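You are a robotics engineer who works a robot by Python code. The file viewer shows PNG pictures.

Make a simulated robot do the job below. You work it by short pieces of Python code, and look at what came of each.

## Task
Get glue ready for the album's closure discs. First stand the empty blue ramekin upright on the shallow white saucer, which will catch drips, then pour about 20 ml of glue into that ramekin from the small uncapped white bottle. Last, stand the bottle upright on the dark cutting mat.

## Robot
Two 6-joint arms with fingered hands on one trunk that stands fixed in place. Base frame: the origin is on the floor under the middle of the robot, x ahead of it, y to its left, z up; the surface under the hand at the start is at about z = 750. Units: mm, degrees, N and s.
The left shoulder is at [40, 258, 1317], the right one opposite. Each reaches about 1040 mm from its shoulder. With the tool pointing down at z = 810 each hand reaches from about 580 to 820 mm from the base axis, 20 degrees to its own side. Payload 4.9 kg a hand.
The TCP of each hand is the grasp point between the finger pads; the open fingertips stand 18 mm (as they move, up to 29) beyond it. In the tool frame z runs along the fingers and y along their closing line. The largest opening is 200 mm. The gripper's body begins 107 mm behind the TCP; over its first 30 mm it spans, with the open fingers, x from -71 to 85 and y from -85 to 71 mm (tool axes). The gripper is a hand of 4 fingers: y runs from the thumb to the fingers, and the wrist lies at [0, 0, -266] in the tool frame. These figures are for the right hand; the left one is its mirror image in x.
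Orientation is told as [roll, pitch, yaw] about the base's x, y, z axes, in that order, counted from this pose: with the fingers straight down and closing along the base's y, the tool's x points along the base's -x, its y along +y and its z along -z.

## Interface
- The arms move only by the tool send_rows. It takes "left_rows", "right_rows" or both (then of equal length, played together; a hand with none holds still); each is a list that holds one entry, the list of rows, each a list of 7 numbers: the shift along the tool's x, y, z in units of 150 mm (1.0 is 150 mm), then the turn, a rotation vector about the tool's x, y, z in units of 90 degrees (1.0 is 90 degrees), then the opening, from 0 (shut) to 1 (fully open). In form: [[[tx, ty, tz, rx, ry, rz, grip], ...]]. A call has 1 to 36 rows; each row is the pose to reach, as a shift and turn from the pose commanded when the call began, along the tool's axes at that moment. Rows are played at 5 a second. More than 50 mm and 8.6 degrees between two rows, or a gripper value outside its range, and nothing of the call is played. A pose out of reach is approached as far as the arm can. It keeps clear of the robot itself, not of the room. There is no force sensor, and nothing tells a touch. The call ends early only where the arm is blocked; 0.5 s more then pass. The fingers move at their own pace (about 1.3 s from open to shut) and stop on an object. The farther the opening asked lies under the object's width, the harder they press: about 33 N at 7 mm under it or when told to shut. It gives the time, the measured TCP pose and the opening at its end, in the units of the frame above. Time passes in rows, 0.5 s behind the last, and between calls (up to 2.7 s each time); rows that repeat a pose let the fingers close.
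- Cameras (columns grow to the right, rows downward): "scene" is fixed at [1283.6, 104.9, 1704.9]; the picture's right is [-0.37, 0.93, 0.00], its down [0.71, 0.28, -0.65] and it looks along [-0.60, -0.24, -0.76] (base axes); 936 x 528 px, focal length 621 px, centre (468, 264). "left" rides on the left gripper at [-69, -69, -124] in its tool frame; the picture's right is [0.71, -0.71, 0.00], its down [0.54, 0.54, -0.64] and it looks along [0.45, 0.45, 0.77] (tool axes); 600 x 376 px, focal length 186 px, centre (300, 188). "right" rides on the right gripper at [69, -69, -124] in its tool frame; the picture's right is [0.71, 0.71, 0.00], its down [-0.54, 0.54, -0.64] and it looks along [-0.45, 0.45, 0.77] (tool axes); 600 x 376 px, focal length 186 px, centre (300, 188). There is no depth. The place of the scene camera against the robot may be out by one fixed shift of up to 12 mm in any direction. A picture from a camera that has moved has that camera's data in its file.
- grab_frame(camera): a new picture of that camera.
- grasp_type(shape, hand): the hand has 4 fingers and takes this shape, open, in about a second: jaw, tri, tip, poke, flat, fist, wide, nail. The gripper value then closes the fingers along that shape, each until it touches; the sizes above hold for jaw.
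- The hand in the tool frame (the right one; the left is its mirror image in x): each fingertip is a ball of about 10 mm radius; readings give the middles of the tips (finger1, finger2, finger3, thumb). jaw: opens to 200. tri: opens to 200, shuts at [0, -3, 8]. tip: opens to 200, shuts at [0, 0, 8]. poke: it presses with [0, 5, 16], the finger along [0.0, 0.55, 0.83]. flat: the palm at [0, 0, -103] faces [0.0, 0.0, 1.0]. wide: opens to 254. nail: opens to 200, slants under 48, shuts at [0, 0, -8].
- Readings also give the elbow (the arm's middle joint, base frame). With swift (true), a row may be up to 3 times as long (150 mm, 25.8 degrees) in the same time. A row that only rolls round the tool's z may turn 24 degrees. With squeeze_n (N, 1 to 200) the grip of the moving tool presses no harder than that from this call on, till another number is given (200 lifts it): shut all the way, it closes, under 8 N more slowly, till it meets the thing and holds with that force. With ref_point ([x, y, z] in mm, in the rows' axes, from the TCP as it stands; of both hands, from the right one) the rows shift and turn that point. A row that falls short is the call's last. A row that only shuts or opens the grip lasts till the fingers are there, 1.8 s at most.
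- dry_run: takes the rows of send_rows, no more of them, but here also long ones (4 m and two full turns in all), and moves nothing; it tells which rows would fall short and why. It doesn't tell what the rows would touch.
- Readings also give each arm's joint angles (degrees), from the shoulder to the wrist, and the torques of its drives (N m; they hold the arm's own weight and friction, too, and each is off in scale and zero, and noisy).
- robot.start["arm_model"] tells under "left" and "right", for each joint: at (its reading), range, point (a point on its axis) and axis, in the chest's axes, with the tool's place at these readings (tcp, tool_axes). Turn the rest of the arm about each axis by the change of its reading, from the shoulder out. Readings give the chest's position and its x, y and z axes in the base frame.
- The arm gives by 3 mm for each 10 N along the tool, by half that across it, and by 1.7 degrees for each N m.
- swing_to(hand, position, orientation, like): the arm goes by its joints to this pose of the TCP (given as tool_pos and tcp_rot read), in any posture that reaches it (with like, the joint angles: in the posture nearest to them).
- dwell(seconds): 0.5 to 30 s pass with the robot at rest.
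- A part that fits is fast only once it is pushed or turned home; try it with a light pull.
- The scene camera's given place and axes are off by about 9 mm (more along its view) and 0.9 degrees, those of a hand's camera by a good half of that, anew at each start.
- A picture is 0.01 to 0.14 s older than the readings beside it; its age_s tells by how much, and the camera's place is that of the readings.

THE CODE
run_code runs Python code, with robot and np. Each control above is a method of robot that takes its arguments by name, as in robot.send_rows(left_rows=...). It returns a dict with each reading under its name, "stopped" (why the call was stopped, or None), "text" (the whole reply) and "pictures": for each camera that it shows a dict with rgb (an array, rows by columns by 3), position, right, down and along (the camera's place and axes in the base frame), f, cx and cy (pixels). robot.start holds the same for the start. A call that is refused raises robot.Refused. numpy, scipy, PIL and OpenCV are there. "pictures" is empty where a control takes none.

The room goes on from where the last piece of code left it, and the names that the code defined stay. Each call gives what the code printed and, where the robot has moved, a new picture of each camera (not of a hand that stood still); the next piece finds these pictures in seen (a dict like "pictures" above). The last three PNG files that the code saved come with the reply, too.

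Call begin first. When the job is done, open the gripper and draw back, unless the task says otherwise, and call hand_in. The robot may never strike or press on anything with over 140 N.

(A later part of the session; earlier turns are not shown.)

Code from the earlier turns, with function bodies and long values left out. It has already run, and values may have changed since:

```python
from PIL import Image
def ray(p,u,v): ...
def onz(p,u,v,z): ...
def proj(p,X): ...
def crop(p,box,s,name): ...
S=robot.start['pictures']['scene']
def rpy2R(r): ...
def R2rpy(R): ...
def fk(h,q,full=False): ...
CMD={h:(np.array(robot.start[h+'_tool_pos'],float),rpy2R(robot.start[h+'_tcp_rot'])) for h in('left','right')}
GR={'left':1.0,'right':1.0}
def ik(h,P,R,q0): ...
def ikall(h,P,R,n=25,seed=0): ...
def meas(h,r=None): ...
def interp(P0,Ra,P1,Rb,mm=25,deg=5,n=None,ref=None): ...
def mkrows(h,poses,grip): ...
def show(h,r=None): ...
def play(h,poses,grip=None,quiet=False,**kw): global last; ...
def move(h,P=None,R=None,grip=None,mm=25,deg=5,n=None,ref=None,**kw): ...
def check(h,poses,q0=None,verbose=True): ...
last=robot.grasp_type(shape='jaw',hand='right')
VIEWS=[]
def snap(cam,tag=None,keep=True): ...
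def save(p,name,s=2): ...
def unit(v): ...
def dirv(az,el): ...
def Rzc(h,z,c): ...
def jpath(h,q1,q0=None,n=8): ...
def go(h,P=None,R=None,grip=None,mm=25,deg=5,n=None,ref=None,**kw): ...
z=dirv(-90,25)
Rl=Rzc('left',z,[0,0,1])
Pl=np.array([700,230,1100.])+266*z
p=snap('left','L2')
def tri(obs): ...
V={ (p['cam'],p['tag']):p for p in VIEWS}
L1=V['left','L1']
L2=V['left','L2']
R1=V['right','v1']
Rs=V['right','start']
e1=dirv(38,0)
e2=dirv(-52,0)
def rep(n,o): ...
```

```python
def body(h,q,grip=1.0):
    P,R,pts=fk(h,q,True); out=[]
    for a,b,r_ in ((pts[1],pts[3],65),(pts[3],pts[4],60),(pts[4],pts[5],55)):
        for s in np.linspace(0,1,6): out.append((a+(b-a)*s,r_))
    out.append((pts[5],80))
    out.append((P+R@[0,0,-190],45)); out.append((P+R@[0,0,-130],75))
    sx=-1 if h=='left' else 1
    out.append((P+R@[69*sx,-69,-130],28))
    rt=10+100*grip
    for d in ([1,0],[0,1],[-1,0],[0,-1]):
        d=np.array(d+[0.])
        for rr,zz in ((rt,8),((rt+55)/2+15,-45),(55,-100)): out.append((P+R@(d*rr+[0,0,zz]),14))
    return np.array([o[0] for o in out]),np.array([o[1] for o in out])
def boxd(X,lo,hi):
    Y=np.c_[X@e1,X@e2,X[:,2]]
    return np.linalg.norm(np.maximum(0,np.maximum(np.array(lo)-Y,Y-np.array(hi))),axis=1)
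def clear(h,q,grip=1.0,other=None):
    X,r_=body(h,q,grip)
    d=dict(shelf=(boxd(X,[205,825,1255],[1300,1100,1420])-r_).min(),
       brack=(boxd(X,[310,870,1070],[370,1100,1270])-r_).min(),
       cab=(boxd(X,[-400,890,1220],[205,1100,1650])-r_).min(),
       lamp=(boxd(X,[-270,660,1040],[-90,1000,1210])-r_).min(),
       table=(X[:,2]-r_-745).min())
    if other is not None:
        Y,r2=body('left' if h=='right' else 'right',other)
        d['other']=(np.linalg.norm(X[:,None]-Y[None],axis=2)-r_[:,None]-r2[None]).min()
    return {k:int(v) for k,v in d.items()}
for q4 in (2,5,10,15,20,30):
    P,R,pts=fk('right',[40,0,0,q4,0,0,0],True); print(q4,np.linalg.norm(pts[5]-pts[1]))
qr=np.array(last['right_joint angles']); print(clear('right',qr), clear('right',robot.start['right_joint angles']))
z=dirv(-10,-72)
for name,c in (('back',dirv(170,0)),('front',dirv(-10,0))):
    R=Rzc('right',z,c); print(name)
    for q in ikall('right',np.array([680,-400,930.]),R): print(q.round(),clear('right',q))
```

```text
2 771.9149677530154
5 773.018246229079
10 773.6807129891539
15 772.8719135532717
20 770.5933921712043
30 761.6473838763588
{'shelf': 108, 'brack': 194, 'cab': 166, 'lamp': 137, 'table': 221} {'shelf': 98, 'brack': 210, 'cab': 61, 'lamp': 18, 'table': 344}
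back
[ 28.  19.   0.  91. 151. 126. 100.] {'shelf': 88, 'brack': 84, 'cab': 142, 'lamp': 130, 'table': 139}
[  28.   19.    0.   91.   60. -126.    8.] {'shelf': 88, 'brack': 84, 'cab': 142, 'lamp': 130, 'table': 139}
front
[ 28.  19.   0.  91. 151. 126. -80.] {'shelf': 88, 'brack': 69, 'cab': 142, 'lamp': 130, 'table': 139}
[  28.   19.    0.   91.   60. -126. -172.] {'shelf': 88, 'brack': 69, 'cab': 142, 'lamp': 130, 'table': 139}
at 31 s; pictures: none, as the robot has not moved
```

```python
ql_park=np.array([26.4,-4.7,0,83.1,111.2,-96,93.9])
def jclear(h,qs,n=10,other=None,grip=1.0):
    for a,b in zip(qs[:-1],qs[1:]):
        for s in np.linspace(0,1,n+1):
            q=np.array(a)+(np.array(b)-np.array(a))*s
            P,R,pts=fk(h,q,True)
            print(round(s,2),'tcp',P.round(),'z',R[:,2],'W',pts[5].round(),'E',pts[3].round(),list(clear(h,q,grip,other).values()))
        print()
qa=np.array([28,19,0,91,151,126,100.]); qb=np.array([28,19,0,91,60,-126,8.])
jclear('right',[qr,qa],other=ql_park); jclear('right',[qr,qb],other=ql_park)
```

```text
0.0 tcp [ 518. -411.  988.] z [-0.  0. -1.] W [ 518. -411. 1254.] E [ 253. -461. 1548.] [108, 194, 166, 137, 221, 261]
0.1 tcp [ 516. -355. 1039.] z [ 0.03  0.42 -0.91] W [ 509. -468. 1280.] E [ 199. -526. 1525.] [90, 192, 128, 134, 227, 193]
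0.2 tcp [ 539. -304. 1139.] z [ 0.17  0.8  -0.57] W [ 494. -518. 1290.] E [ 148. -577. 1482.] [95, 193, 98, 99, 285, 156]
0.3 tcp [ 567. -307. 1279.] z [ 0.33  0.94 -0.03] W [ 478. -558. 1286.] E [ 107. -612. 1421.] [98, 163, 76, 64, 409, 213]
0.4 tcp [ 573. -389. 1416.] z [0.4  0.73 0.55] W [ 468. -584. 1269.] E [  79. -629. 1348.] [50, 164, 61, 26, 443, 273]
0.5 tcp [ 553. -537. 1488.] z [0.33 0.22 0.92] W [ 466. -595. 1243.] E [  69. -628. 1269.] [53, 220, 18, -16, 418, 385]
0.6 tcp [ 524. -697. 1452.] z [ 0.18 -0.41  0.9 ] W [ 475. -589. 1214.] E [  77. -609. 1192.] [124, 238, -14, -55, 381, 385]
0.7 tcp [ 518. -797. 1314.] z [ 0.08 -0.88  0.47] W [ 496. -564. 1188.] E [ 102. -572. 1123.] [110, 212, -35, -54, 313, 385]
0.8 tcp [ 554. -782. 1129.] z [ 0.1  -0.98 -0.16] W [ 526. -522. 1171.] E [ 141. -520. 1069.] [85, 174, -14, -14, 258, 370]
0.9 tcp [ 621. -639.  980.] z [ 0.22 -0.66 -0.71] W [ 562. -462. 1169.] E [ 187. -455. 1034.] [70, 113, 97, 48, 138, 307]
1.0 tcp [ 679. -404.  934.] z [ 0.31 -0.06 -0.95] W [ 598. -388. 1186.] E [ 235. -380. 1021.] [86, 81, 140, 127, 142, 232]

0.0 tcp [ 518. -411.  988.] z [-0.  0. -1.] W [ 518. -411. 1254.] E [ 253. -461. 1548.] [108, 194, 166, 137, 221, 261]
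0.1 tcp [ 611. -404. 1043.] z [ 0.38  0.24 -0.89] W [ 509. -468. 1280.] E [ 199. -526. 1525.] [90, 92, 128, 134, 226, 226]
0.2 tcp [ 687. -441. 1126.] z [ 0.73  0.29 -0.62] W [ 494. -518. 1290.] E [ 148. -577. 1482.] [26, 33, 47, 99, 278, 268]
0.3 tcp [ 729. -519. 1205.] z [ 0.94  0.15 -0.31] W [ 478. -557. 1286.] E [ 107. -612. 1421.] [-14, 27, -14, 64, 345, 347]
0.4 tcp [ 730. -619. 1247.] z [ 0.99 -0.13 -0.08] W [ 468. -584. 1269.] E [  79. -629. 1348.] [-14, 26, -29, 26, 386, 385]
0.5 tcp [ 706. -708. 1233.] z [ 0.9  -0.43 -0.04] W [ 466. -595. 1243.] E [  69. -628. 1269.] [27, 82, -62, -16, 371, 385]
0.6 tcp [ 677. -756. 1167.] z [ 0.76 -0.63 -0.18] W [ 475. -589. 1214.] E [  77. -609. 1192.] [73, 130, -44, -55, 308, 385]
0.7 tcp [ 659. -742. 1075.] z [ 0.61 -0.67 -0.42] W [ 496. -564. 1188.] E [ 102. -572. 1123.] [110, 147, 16, -54, 227, 385]
0.8 tcp [ 658. -666.  991.] z [ 0.49 -0.54 -0.68] W [ 526. -522. 1171.] E [ 141. -520. 1069.] [85, 114, 76, -10, 164, 370]
0.9 tcp [ 668. -545.  940.] z [ 0.4  -0.31 -0.86] W [ 562. -462. 1169.] E [ 187. -455. 1034.] [70, 58, 106, 48, 132, 307]
1.0 tcp [ 680. -404.  934.] z [ 0.31 -0.06 -0.95] W [ 598. -388. 1186.] E [ 235. -380. 1021.] [86, 80, 140, 127, 142, 232]
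at 31 s; pictures: none, as the robot has not moved
```

```python
zl=dirv(-75,-10); Rl=Rzc('left',zl,[0,0,1]); Pl=np.array([640,340,1080.])+266*zl
qs,w=check('left',interp(*CMD['left'],Pl,Rl)); ql_park=qs[-1]
v1=np.array([-25,135,0,132,-50,35,135.]); v2=np.array([0,55,0,135,20,-50,70.]); v3=np.array([12,25,0,112,50,-100,30.])
jclear('right',[qr,v1,v2,v3,qb],n=6,other=ql_park)
```

```text
worst 0.0 maxstep 3.6 min [  29.   -1.    0.   64.  115. -101.   87.] max [ 38.   9.   0.  75. 141. -97.  91.] end [ 29.   9.   0.  75. 115. -97.  91.] elbow [ 247.  318. 1011.]
0.0 tcp [ 518. -411.  988.] z [-0.  0. -1.] W [ 518. -411. 1254.] E [ 253. -461. 1548.] [108, 194, 166, 137, 221, 383]
0.17 tcp [ 498. -387.  987.] z [-0.    0.06 -1.  ] W [ 499. -404. 1252.] E [ 241. -472. 1549.] [128, 215, 184, 140, 214, 363]
0.33 tcp [ 478. -362.  987.] z [-0.    0.13 -0.99] W [ 479. -395. 1251.] E [ 229. -483. 1550.] [150, 236, 203, 148, 209, 338]
0.5 tcp [ 458. -335.  989.] z [-0.    0.19 -0.98] W [ 459. -385. 1250.] E [ 217. -493. 1549.] [172, 258, 223, 149, 206, 313]
0.67 tcp [ 438. -308.  993.] z [-0.    0.25 -0.97] W [ 438. -375. 1250.] E [ 205. -503. 1548.] [195, 282, 244, 149, 206, 290]
0.83 tcp [ 417. -280.  999.] z [-0.    0.31 -0.95] W [ 418. -363. 1251.] E [ 193. -513. 1545.] [218, 305, 266, 151, 205, 272]
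1.0 tcp [ 396. -251. 1007.] z [-0.    0.37 -0.93] W [ 397. -351. 1253.] E [ 181. -522. 1542.] [242, 329, 287, 156, 206, 259]

0.0 tcp [ 396. -251. 1007.] z [-0.    0.37 -0.93] W [ 397. -351. 1253.] E [ 181. -522. 1542.] [242, 329, 287, 156, 206, 259]
0.17 tcp [ 465. -203. 1062.] z [ 0.28  0.62 -0.73] W [ 390. -368. 1256.] E [ 140. -576. 1488.] [240, 310, 271, 127, 223, 189]
0.33 tcp [ 531. -193. 1135.] z [ 0.56  0.69 -0.45] W [ 383. -378. 1256.] E [ 105. -612. 1420.] [241, 270, 265, 101, 274, 212]
0.5 tcp [ 583. -220. 1202.] z [ 0.77  0.61 -0.19] W [ 378. -381. 1253.] E [  79. -630. 1342.] [175, 213, 257, 78, 333, 200]
0.67 tcp [ 617. -266. 1245.] z [ 0.91  0.42 -0.02] W [ 376. -377. 1250.] E [  65. -627. 1259.] [112, 157, 201, 53, 375, 227]
0.83 tcp [ 635. -310. 1255.] z [0.98 0.22 0.02] W [ 375. -368. 1249.] E [  63. -605. 1177.] [73, 124, 151, 61, 367, 262]
1.0 tcp [ 642. -331. 1239.] z [ 1.    0.08 -0.04] W [ 377. -352. 1251.] E [  73. -564. 1103.] [65, 119, 130, 84, 292, 275]

0.0 tcp [ 642. -331. 1239.] z [ 1.    0.08 -0.04] W [ 377. -352. 1251.] E [  73. -564. 1103.] [65, 119, 130, 84, 292, 275]
0.17 tcp [ 659. -370. 1201.] z [ 0.99 -0.03 -0.15] W [ 397. -362. 1242.] E [  81. -544. 1078.] [60, 104, 95, 85, 268, 296]
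0.33 tcp [ 669. -398. 1156.] z [ 0.95 -0.11 -0.28] W [ 416. -370. 1231.] E [  91. -522. 1056.] [57, 102, 91, 86, 246, 314]
0.5 tcp [ 674. -412. 1109.] z [ 0.9  -0.14 -0.42] W [ 435. -374. 1219.] E [ 103. -498. 1036.] [56, 81, 115, 87, 226, 327]
0.67 tcp [ 673. -413. 1060.] z [ 0.82 -0.14 -0.55] W [ 454. -376. 1206.] E [ 115. -472. 1019.] [102, 75, 151, 94, 205, 330]
0.83 tcp [ 669. -402. 1014.] z [ 0.74 -0.11 -0.67] W [ 473. -373. 1192.] E [ 128. -445. 1004.] [150, 84, 182, 105, 169, 327]
1.0 tcp [ 662. -380.  973.] z [ 0.64 -0.05 -0.77] W [ 493. -366. 1177.] E [ 142. -416.  993.] [169, 114, 207, 120, 139, 317]

0.0 tcp [ 662. -380.  973.] z [ 0.64 -0.05 -0.77] W [ 493. -366. 1177.] E [ 142. -416.  993.] [169, 114, 207, 120, 139, 317]
0.17 tcp [ 666. -387.  963.] z [ 0.58 -0.06 -0.81] W [ 511. -371. 1178.] E [ 158. -410.  996.] [153, 115, 200, 117, 135, 326]
0.33 tcp [ 670. -393.  954.] z [ 0.53 -0.07 -0.84] W [ 529. -376. 1178.] E [ 174. -404.  999.] [137, 111, 191, 115, 134, 335]
0.5 tcp [ 673. -398.  947.] z [ 0.48 -0.07 -0.88] W [ 547. -380. 1180.] E [ 189. -398. 1003.] [123, 102, 177, 116, 134, 343]
0.67 tcp [ 676. -401.  941.] z [ 0.42 -0.07 -0.91] W [ 564. -384. 1181.] E [ 205. -392. 1008.] [110, 94, 163, 118, 136, 348]
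0.83 tcp [ 678. -403.  937.] z [ 0.36 -0.06 -0.93] W [ 581. -386. 1184.] E [ 220. -386. 1014.] [97, 86, 151, 122, 139, 348]
1.0 tcp [ 680. -404.  934.] z [ 0.31 -0.06 -0.95] W [ 598. -388. 1186.] E [ 235. -380. 1021.] [86, 80, 140, 127, 142, 348]
at 31 s; pictures: none, as the robot has not moved
```

```python
go('left',Pl,Rl)
def swing(h,q):
    global last
    P,R=fk(h,q)
    last=robot.swing_to(hand=h,position=[float(x) for x in P],orientation=[float(x) for x in R2rpy(R)],like=[float(x) for x in q])
    CMD[h]=(P,R); show(h)
    if last['stopped'] or np.abs(np.array(last[h+'_joint angles'])-q).max()>12:
        print(last['text']); raise RuntimeError('swing off')
m1=np.array([-17,110,0,137,-40,30,115.]); m2=np.array([-7,70,0,138,-25,-30,90.]); v2=np.array([0,45,0,132,5,-65,65.])
legs=[v1,m1,m2,v2,v3]
allq=[qr]+legs
mn={}
for a,b in zip(allq[:-1],allq[1:]):
    for s in np.linspace(0,1,9):
        for k,v in clear('right',a+(b-a)*s,1.0,ql_park).items(): mn[k]=min(mn.get(k,999),v)
print(mn)
if min(mn.values())>50:
    for q in legs[:2]: swing('right',q)
    snap('left','L3')
```

```text
worst 0.0 maxstep 3.6 min [  29.   -1.    0.   64.  115. -101.   87.] max [ 38.   9.   0.  75. 141. -97.  91.] end [ 29.   9.   0.  75. 115. -97.  91.] elbow [ 247.  318. 1011.]
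left t 33.4 pos [ 709.5   87.5 1035.2] rpy [-76.4, -44.2, 5.4] err [1.7  0.53 1.39] [-0.28 -0.09 -0.03] w 200.0 q [29.3, 9.3, 0.0, 75.1, 114.8, -96.5, 90.9] stop None
{'shelf': 29, 'brack': 61, 'cab': 62, 'lamp': 61, 'table': 139, 'other': 203}
at 33 s; pictures: scene, left
```

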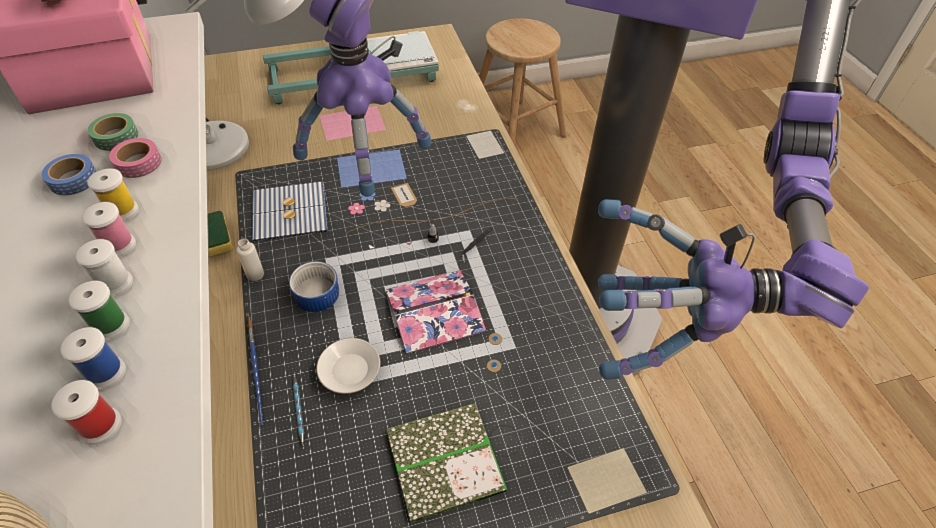

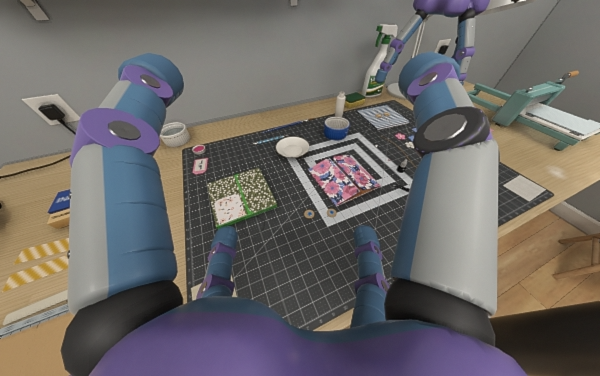

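```python
snap('left','L3')
m1=np.array([-17,110,0,137,-30,30,115.]); m2=np.array([-7,70,0,138,35,-25,90.]); v2=np.array([0,45,0,132,55,-65,65.])
legs=[v1,m1,m2,v2,v3]
allq=[qr]+legs
mn={}
for a,b in zip(allq[:-1],allq[1:]):
    for s in np.linspace(0,1,9):
        for k,v in clear('right',a+(b-a)*s,1.0,ql_park).items(): mn[k]=min(mn.get(k,999),v)
print(mn)
if min(mn.values())>50:
    for q in legs[:2]: swing('right',q)
```

```text
{'shelf': 108, 'brack': 109, 'cab': 166, 'lamp': 61, 'table': 139, 'other': 193}
right t 35.1 pos [ 397.6 -251.2 1005.8] rpy [18.0, 12.5, -33.4] err [ 1.7  0.2 -0.9] [-0.21 -0.09 -0.06] w 199.6 q [-25.0, 135.5, 0.0, 132.1, -49.9, 34.6, 135.3] stop None
right t 37.1 pos [ 407.6 -138.2 1110.8] rpy [54.3, 20.1, -25.1] err [-0.54  0.25  1.11] [0.   0.11 0.09] w 199.6 q [-17.0, 109.8, 0.0, 136.9, -30.4, 30.3, 115.2] stop None
at 37 s; pictures: scene, right
```

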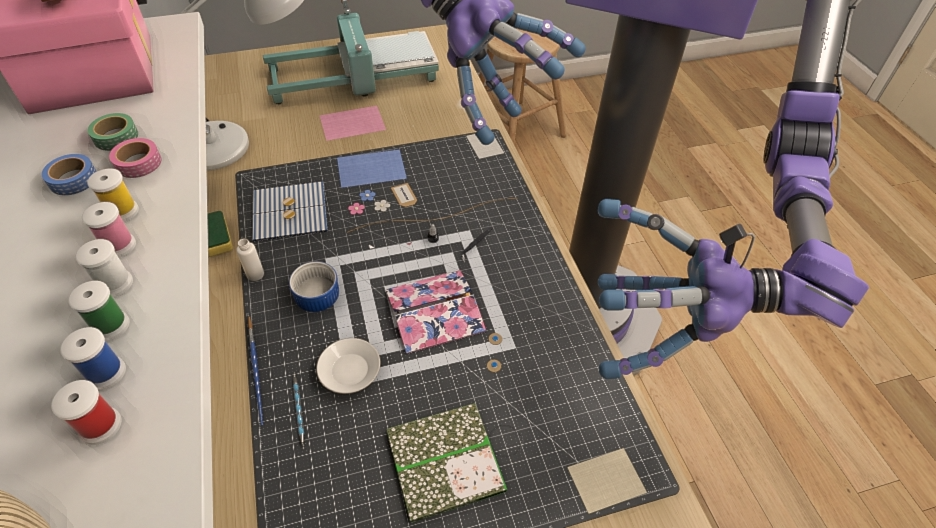

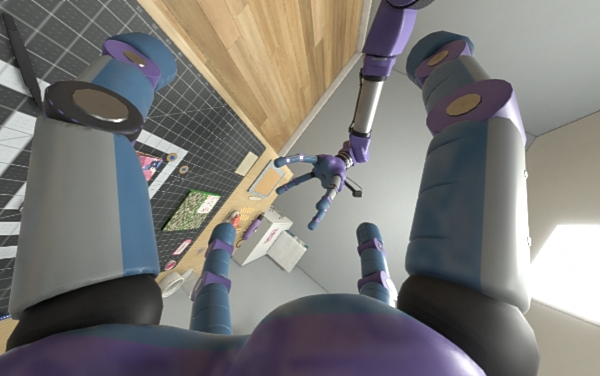

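```python
s_empty=snap('scene','empty')
for q in legs[2:]: swing('right',q)
p=snap('right','v2'); save(p,'a.png')
```

```text
right t 39.9 pos [ 583.6 -216.1 1215.2] rpy [81.5, 41.3, -64.9] err [-0.56  0.9   0.38] [-0.07  0.11  0.1 ] w 199.6 q [-7.0, 70.6, 0.0, 138.0, 34.7, -24.8, 90.6] stop None
right t 41.8 pos [ 619.3 -277.6 1110.3] rpy [61.3, 28.2, -86.8] err [ 0.43 -0.29  0.34] [-0.09 -0.42 -0.07] w 199.6 q [-0.2, 45.0, 0.0, 132.0, 54.5, -64.5, 64.8] stop None
right t 43.6 pos [ 663.  -380.8  972.5] rpy [39.0, -8.9, -83.8] err [ 1.05 -1.17 -0.22] [-0.   -0.17  0.09] w 199.6 q [11.9, 25.1, 0.0, 112.0, 49.9, -99.6, 29.9] stop None
at 44 s; pictures: scene, right, a.png
```

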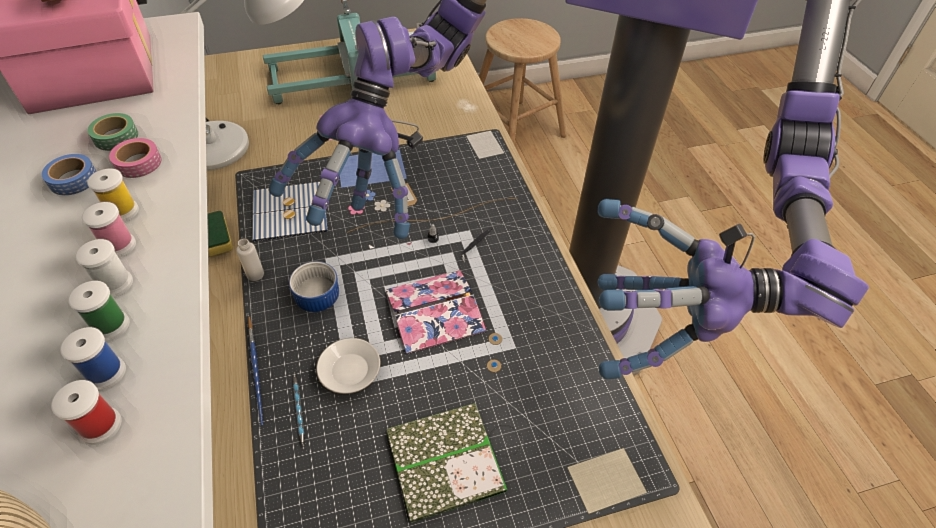

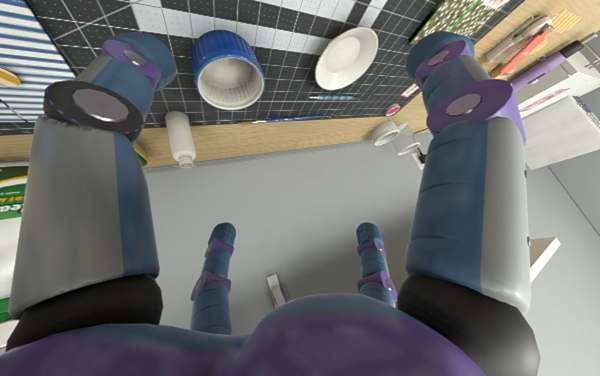

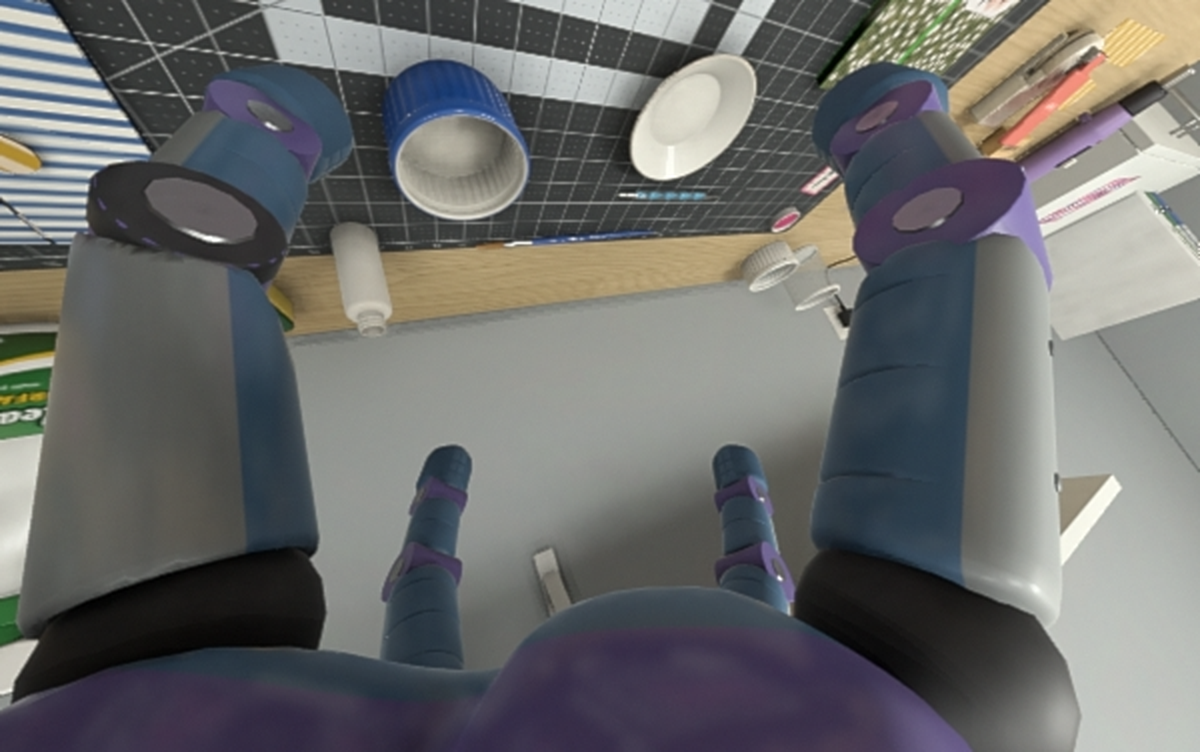

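```python
def gosafe(h,P,R,minc=25,**kw):
    ps=interp(*CMD[h],np.array(P,float),R)
    qs,w=check(h,ps,verbose=False)
    o=np.array(last[('left' if h=='right' else 'right')+'_joint angles'])
    mn={}
    for q in qs:
        for k,v in clear(h,q,kw.get('grip',GR[h]) or 0,o).items(): mn[k]=min(mn.get(k,999),v)
    print(mn)
    if min(mn.values())<minc: raise RuntimeError('too close')
    return go(h,P,R,**kw)
gosafe('right',[680,-410,880],Rzc('right',dirv(-10,-80),dirv(150,0)))
p=snap('right','A'); save(p,'a.png')
gosafe('right',[810,-290,855],Rzc('right',dirv(0,-66),dirv(180,0)))
p=snap('right','B'); save(p,'b.png')
```

```text
{'shelf': 83, 'brack': 88, 'cab': 124, 'lamp': 115, 'table': 95, 'other': 321}
worst 0.0 maxstep 6.0 min [  15.   17.    0.   79.   53. -126.   26.] max [  31.   24.    0.  108.   59. -105.   30.] end [  31.   17.    0.   79.   59. -126.   26.] elbow [ 253. -370. 1030.]
right t 45.5 pos [ 679.1 -409.7  882.2] rpy [8.9, -4.2, -75.5] err [-0.9  0.3  2.2] [-0.08  0.18  0.1 ] w 199.6 q [31.4, 17.4, 0.0, 79.1, 59.3, -126.2, 26.0] stop None
{'shelf': 91, 'brack': 90, 'cab': 136, 'lamp': 149, 'table': 57, 'other': 247}
worst 0.0 maxstep 6.1 min [  32.    3.    0.   61.   30. -122.  -19.] max [ 40.  15.   0.  78.  54. -92.  20.] end [ 40.   3.   0.  61.  30. -92. -19.] elbow [ 305. -278. 1053.]
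right t 47.7 pos [ 810.2 -290.7  855.9] rpy [17.5, -16.8, -47.6] err [ 0.2 -0.7  0.9] [-0.05 -0.08 -0.01] w 199.6 q [40.0, 3.1, 0.0, 61.2, 30.4, -92.1, -19.1] stop None
at 48 s; pictures: scene, right, a.png, b.png
```

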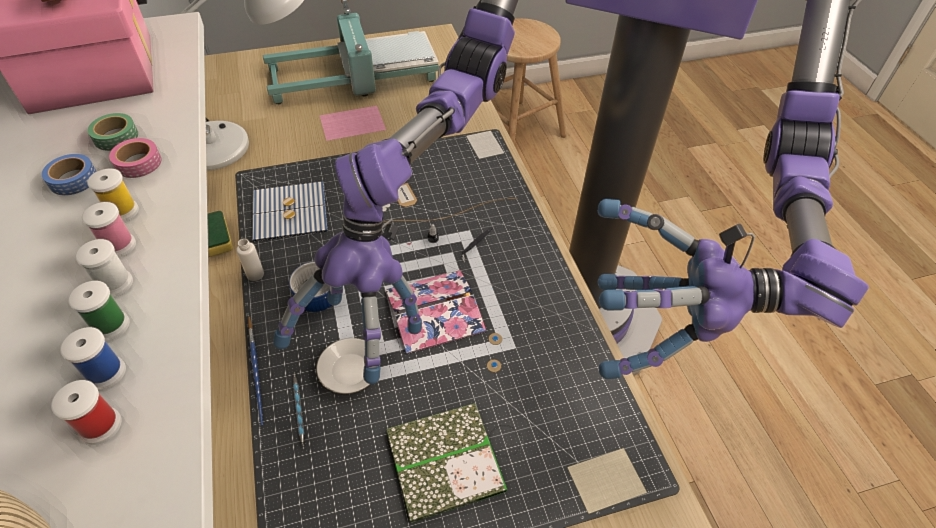

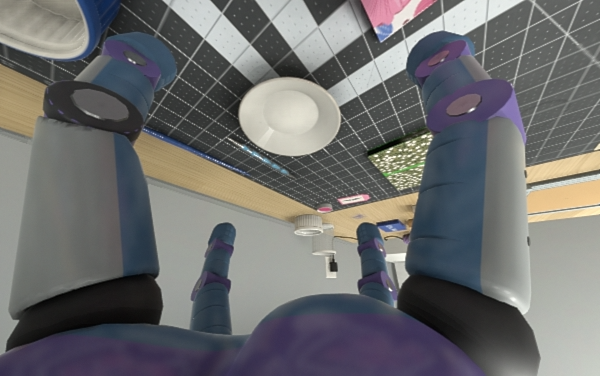

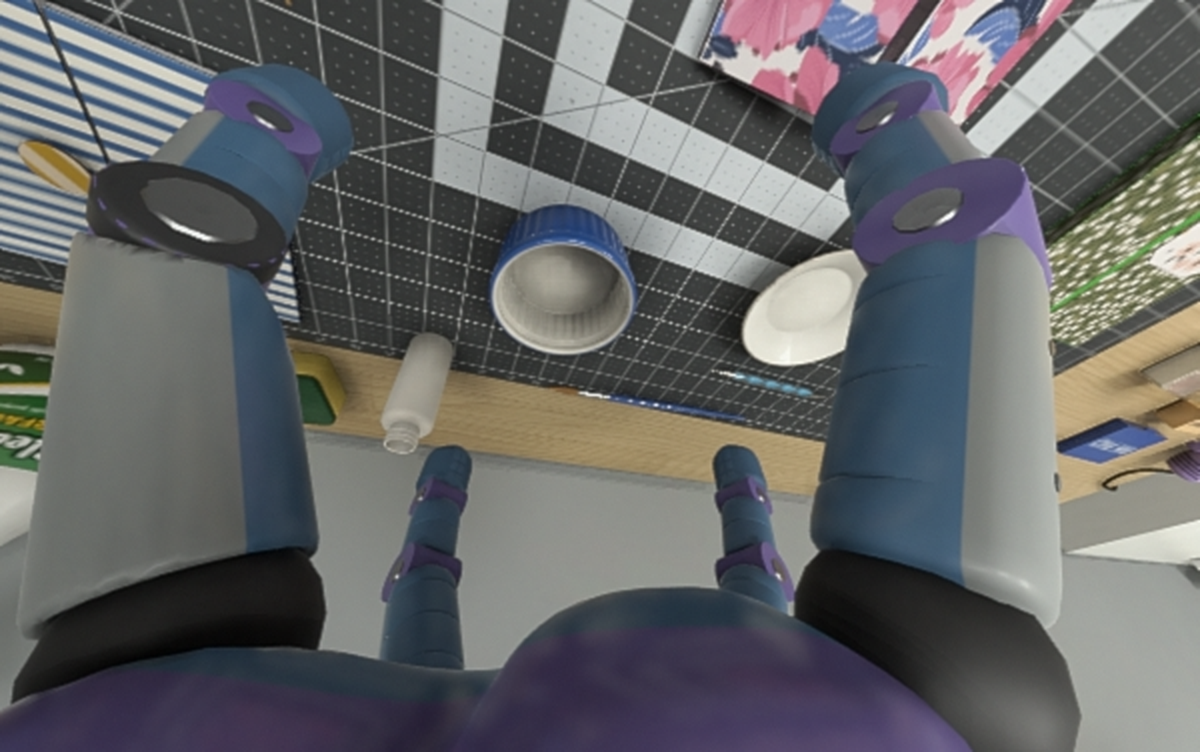

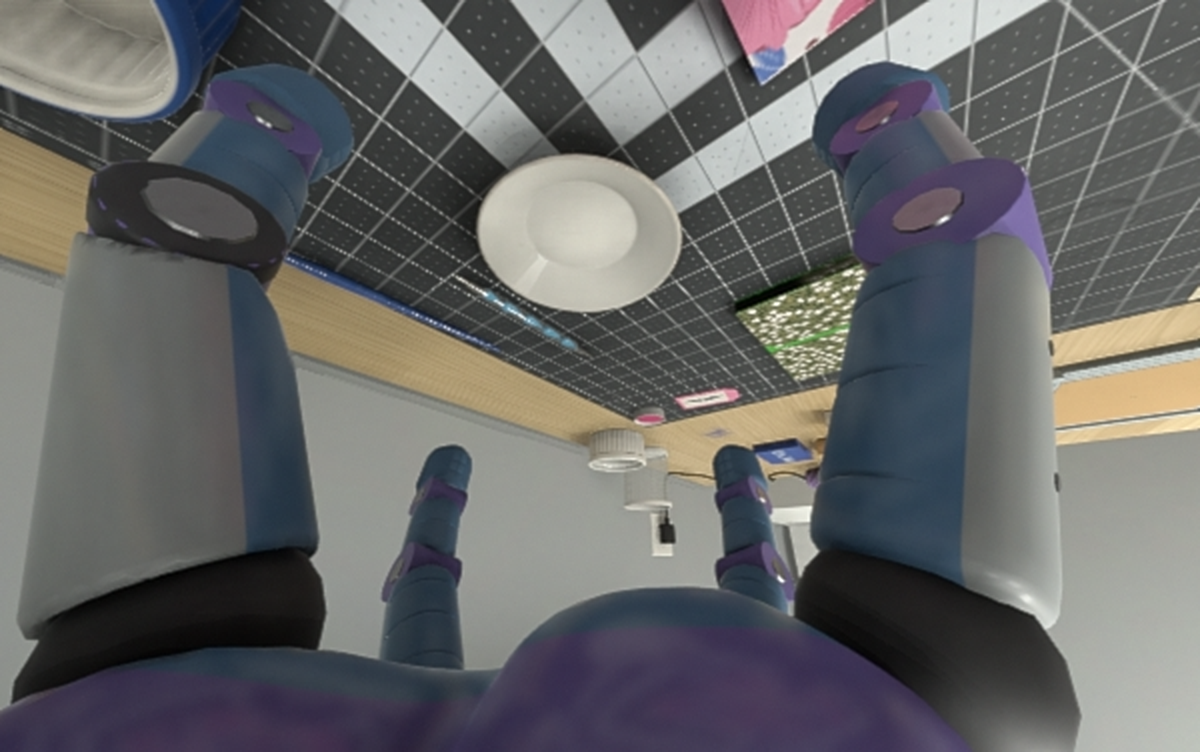

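```python
gosafe('right',[790,-330,900],Rzc('right',dirv(0,-62),dirv(95,0)))
p=snap('right','C'); save(p,'a.png')
gosafe('right',[790,-330,910],Rzc('right',dirv(0,-45),dirv(20,0)+[0,0,1]))
p=snap('right','D'); save(p,'b.png')
gosafe('right',[690,-440,905],Rzc('right',dirv(-25,-30),[0,0,1]))
p=snap('right','E'); save(p,'c.png')
```

```text
{'shelf': 116, 'brack': 95, 'cab': 183, 'lamp': 200, 'table': 56, 'other': 250}
worst 0.0 maxstep 4.9 min [ 35.   3.   0.  62.  31. -98. -14.] max [ 40.   8.   0.  74.  38. -92.  68.] end [ 35.   8.   0.  74.  38. -98.  68.] elbow [ 280. -310. 1034.]
right t 51.8 pos [ 791.5 -330.7  899.3] rpy [22.2, 17.9, -126.9] err [ 1.5 -0.7 -0.7] [-0.03 -0.23  0.14] w 199.6 q [35.0, 8.0, 0.0, 74.2, 37.7, -97.4, 67.9] stop None
{'shelf': 117, 'brack': 90, 'cab': 178, 'lamp': 181, 'table': 71, 'other': 266}
worst 0.0 maxstep 4.7 min [ 24.   8.   0.  75.  31. -97.  72.] max [ 35.  11.   0.  86.  40. -77. 142.] end [ 24.  10.   0.  86.  31. -77. 142.] elbow [ 217. -320.  993.]
right t 55.7 pos [ 790.2 -331.3  910.4] rpy [-27.7, 37.4, 139.6] err [ 0.2 -1.3  0.4] [ 0.21 -0.3   0.23] w 199.6 q [23.4, 9.8, 0.0, 86.4, 31.9, -76.3, 141.7] stop None
{'shelf': 181, 'brack': 82, 'cab': 219, 'lamp': 147, 'table': 63, 'other': 289}
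worst 44.55 maxstep 5.9 min [  3.  11.   0.  90.  11. -74. 146.] max [ 20.  20.   0. 102.  29. -58. 172.] end [  3.  20.   0. 102.  11. -58. 172.] elbow [  92. -383.  968.]
Traceback (most recent call last):
  File "code17", line 6, in <module>
    gosafe('right',[690,-440,905],Rzc('right',dirv(-25,-30),[0,0,1]))
    ~~~~~~^^^^^^^^^^^^^^^^^^^^^^^^^^^^^^^^^^^^^^^^^^^^^^^^^^^^^^^^^^^
  File "code16", line 11, in gosafe
    return go(h,P,R,**kw)
  File "code7", line 7, in go
    if w>0.5: raise RuntimeError('unreachable %.1f'%w)
              ^^^^^^^^^^^^^^^^^^^^^^^^^^^^^^^^^^^^^^^^
RuntimeError: unreachable 44.6
at 56 s; pictures: scene, right, a.png, b.png
```

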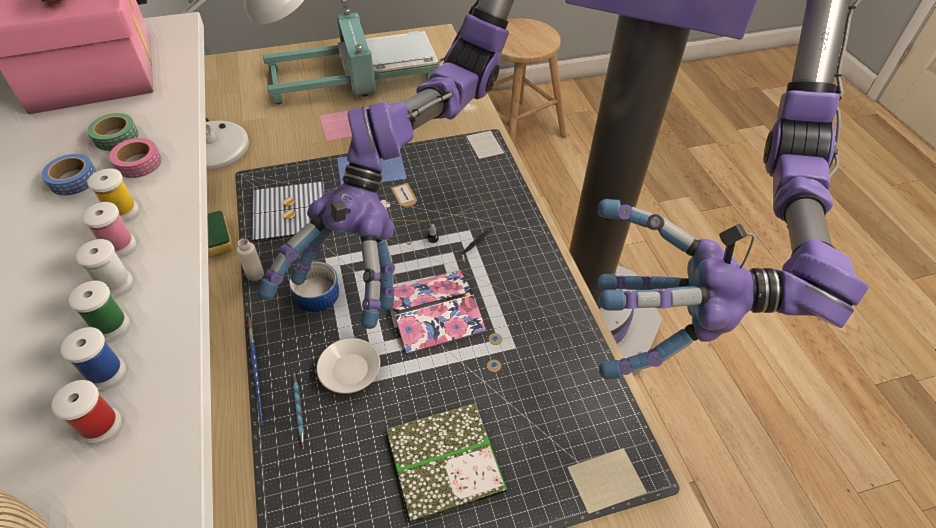

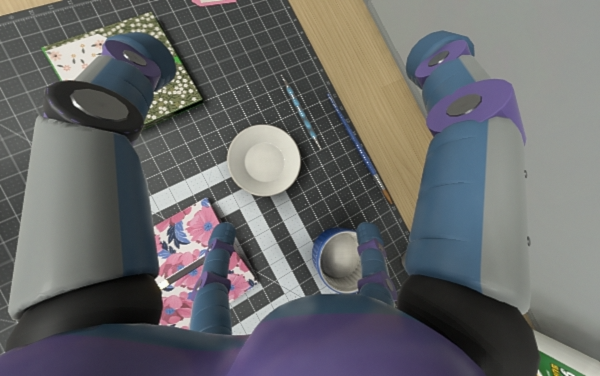

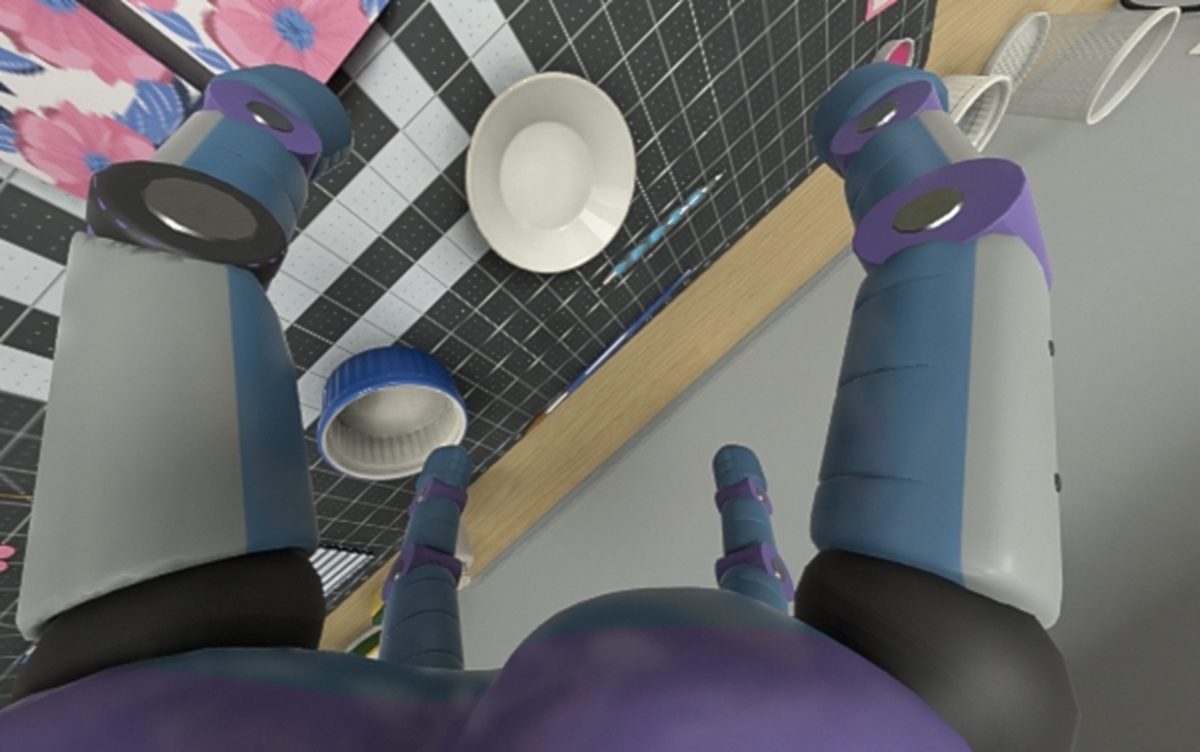

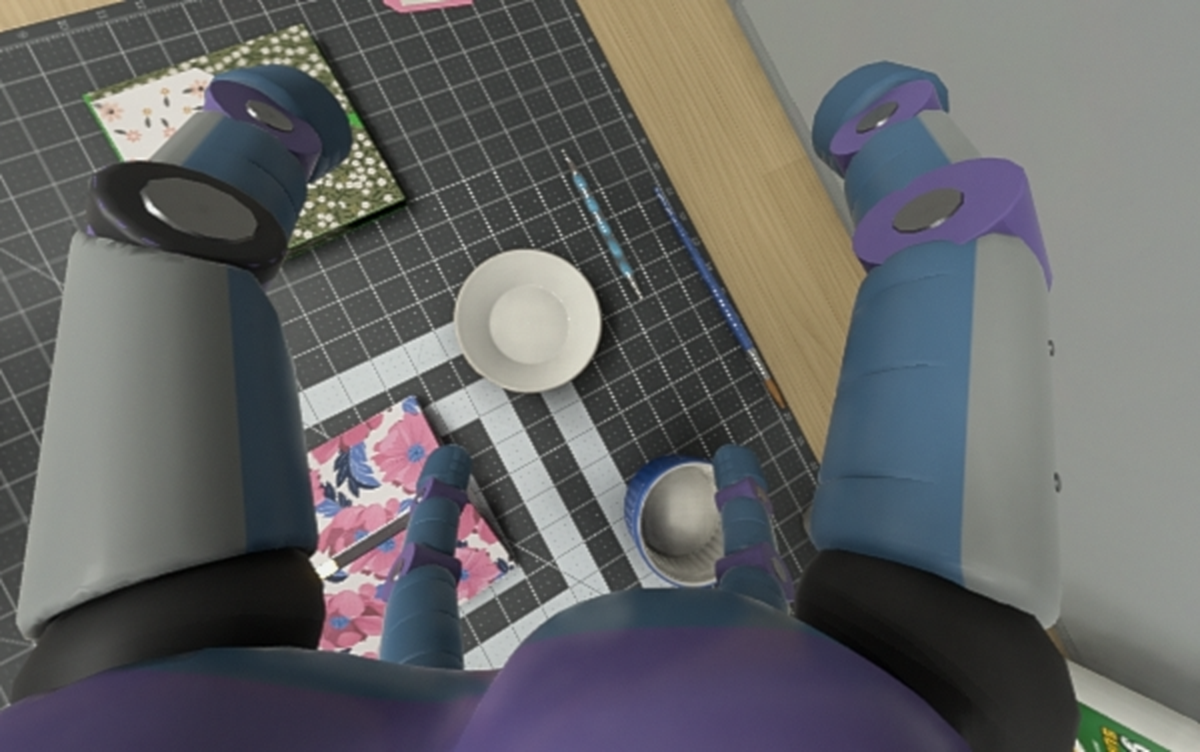

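```python
gosafe('right',[690,-450,905],Rzc('right',dirv(-25,-35),dirv(65,0)*0.8+[0,0,1]))
p=snap('right','E'); save(p,'c.png')
import cv2
V={ (p['cam'],p['tag']):p for p in VIEWS}
def projN(p,X):
    r=np.asarray(X,float)-np.array(p['position'])
    z=r@np.array(p['along'])
    return np.stack([p['cx']+p['f']*(r@np.array(p['right']))/z,p['cy']+p['f']*(r@np.array(p['down']))/z],-1),z
def rect(p,z0,a=(100,650),b=(400,950),s=1.0,off=0.5):
    A,B=np.meshgrid(np.arange(a[0],a[1],1/s),np.arange(b[0],b[1],1/s))
    X=A[...,None]*e1+B[...,None]*e2+[0,0,z0]
    uv,zz=projN(p,X); uv[zz<1]=-100
    return cv2.remap(p['rgb'].astype(np.uint8),(uv[...,0]-off).astype(np.float32),(uv[...,1]-off).astype(np.float32),cv2.INTER_CUBIC)
ims=[rect(V[k],745) for k in [('scene','empty'),('right','v1'),('right','A'),('right','B'),('right','D'),('right','E')]]
Image.fromarray(np.vstack([np.hstack(ims[:3]),np.hstack(ims[3:])])).save('a.png')
```

```text
{'shelf': 177, 'brack': 71, 'cab': 219, 'lamp': 153, 'table': 51, 'other': 289}
worst 0.0 maxstep 3.4 min [  5.  11.   0.  89.  11. -76. 142.] max [ 21.  18.   0. 103.  29. -70. 143.] end [  5.  18.   0. 103.  11. -70. 143.] elbow [ 104. -376.  967.]
right t 57.5 pos [ 690.4 -449.2  907.5] rpy [-1.6, 55.0, 153.6] err [0.4 0.8 2.5] [ 0.32 -0.17  0.3 ] w 199.6 q [5.0, 18.6, 0.0, 103.4, 11.2, -69.8, 142.9] stop None
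at 57 s; pictures: scene, right, c.png, a.png
```

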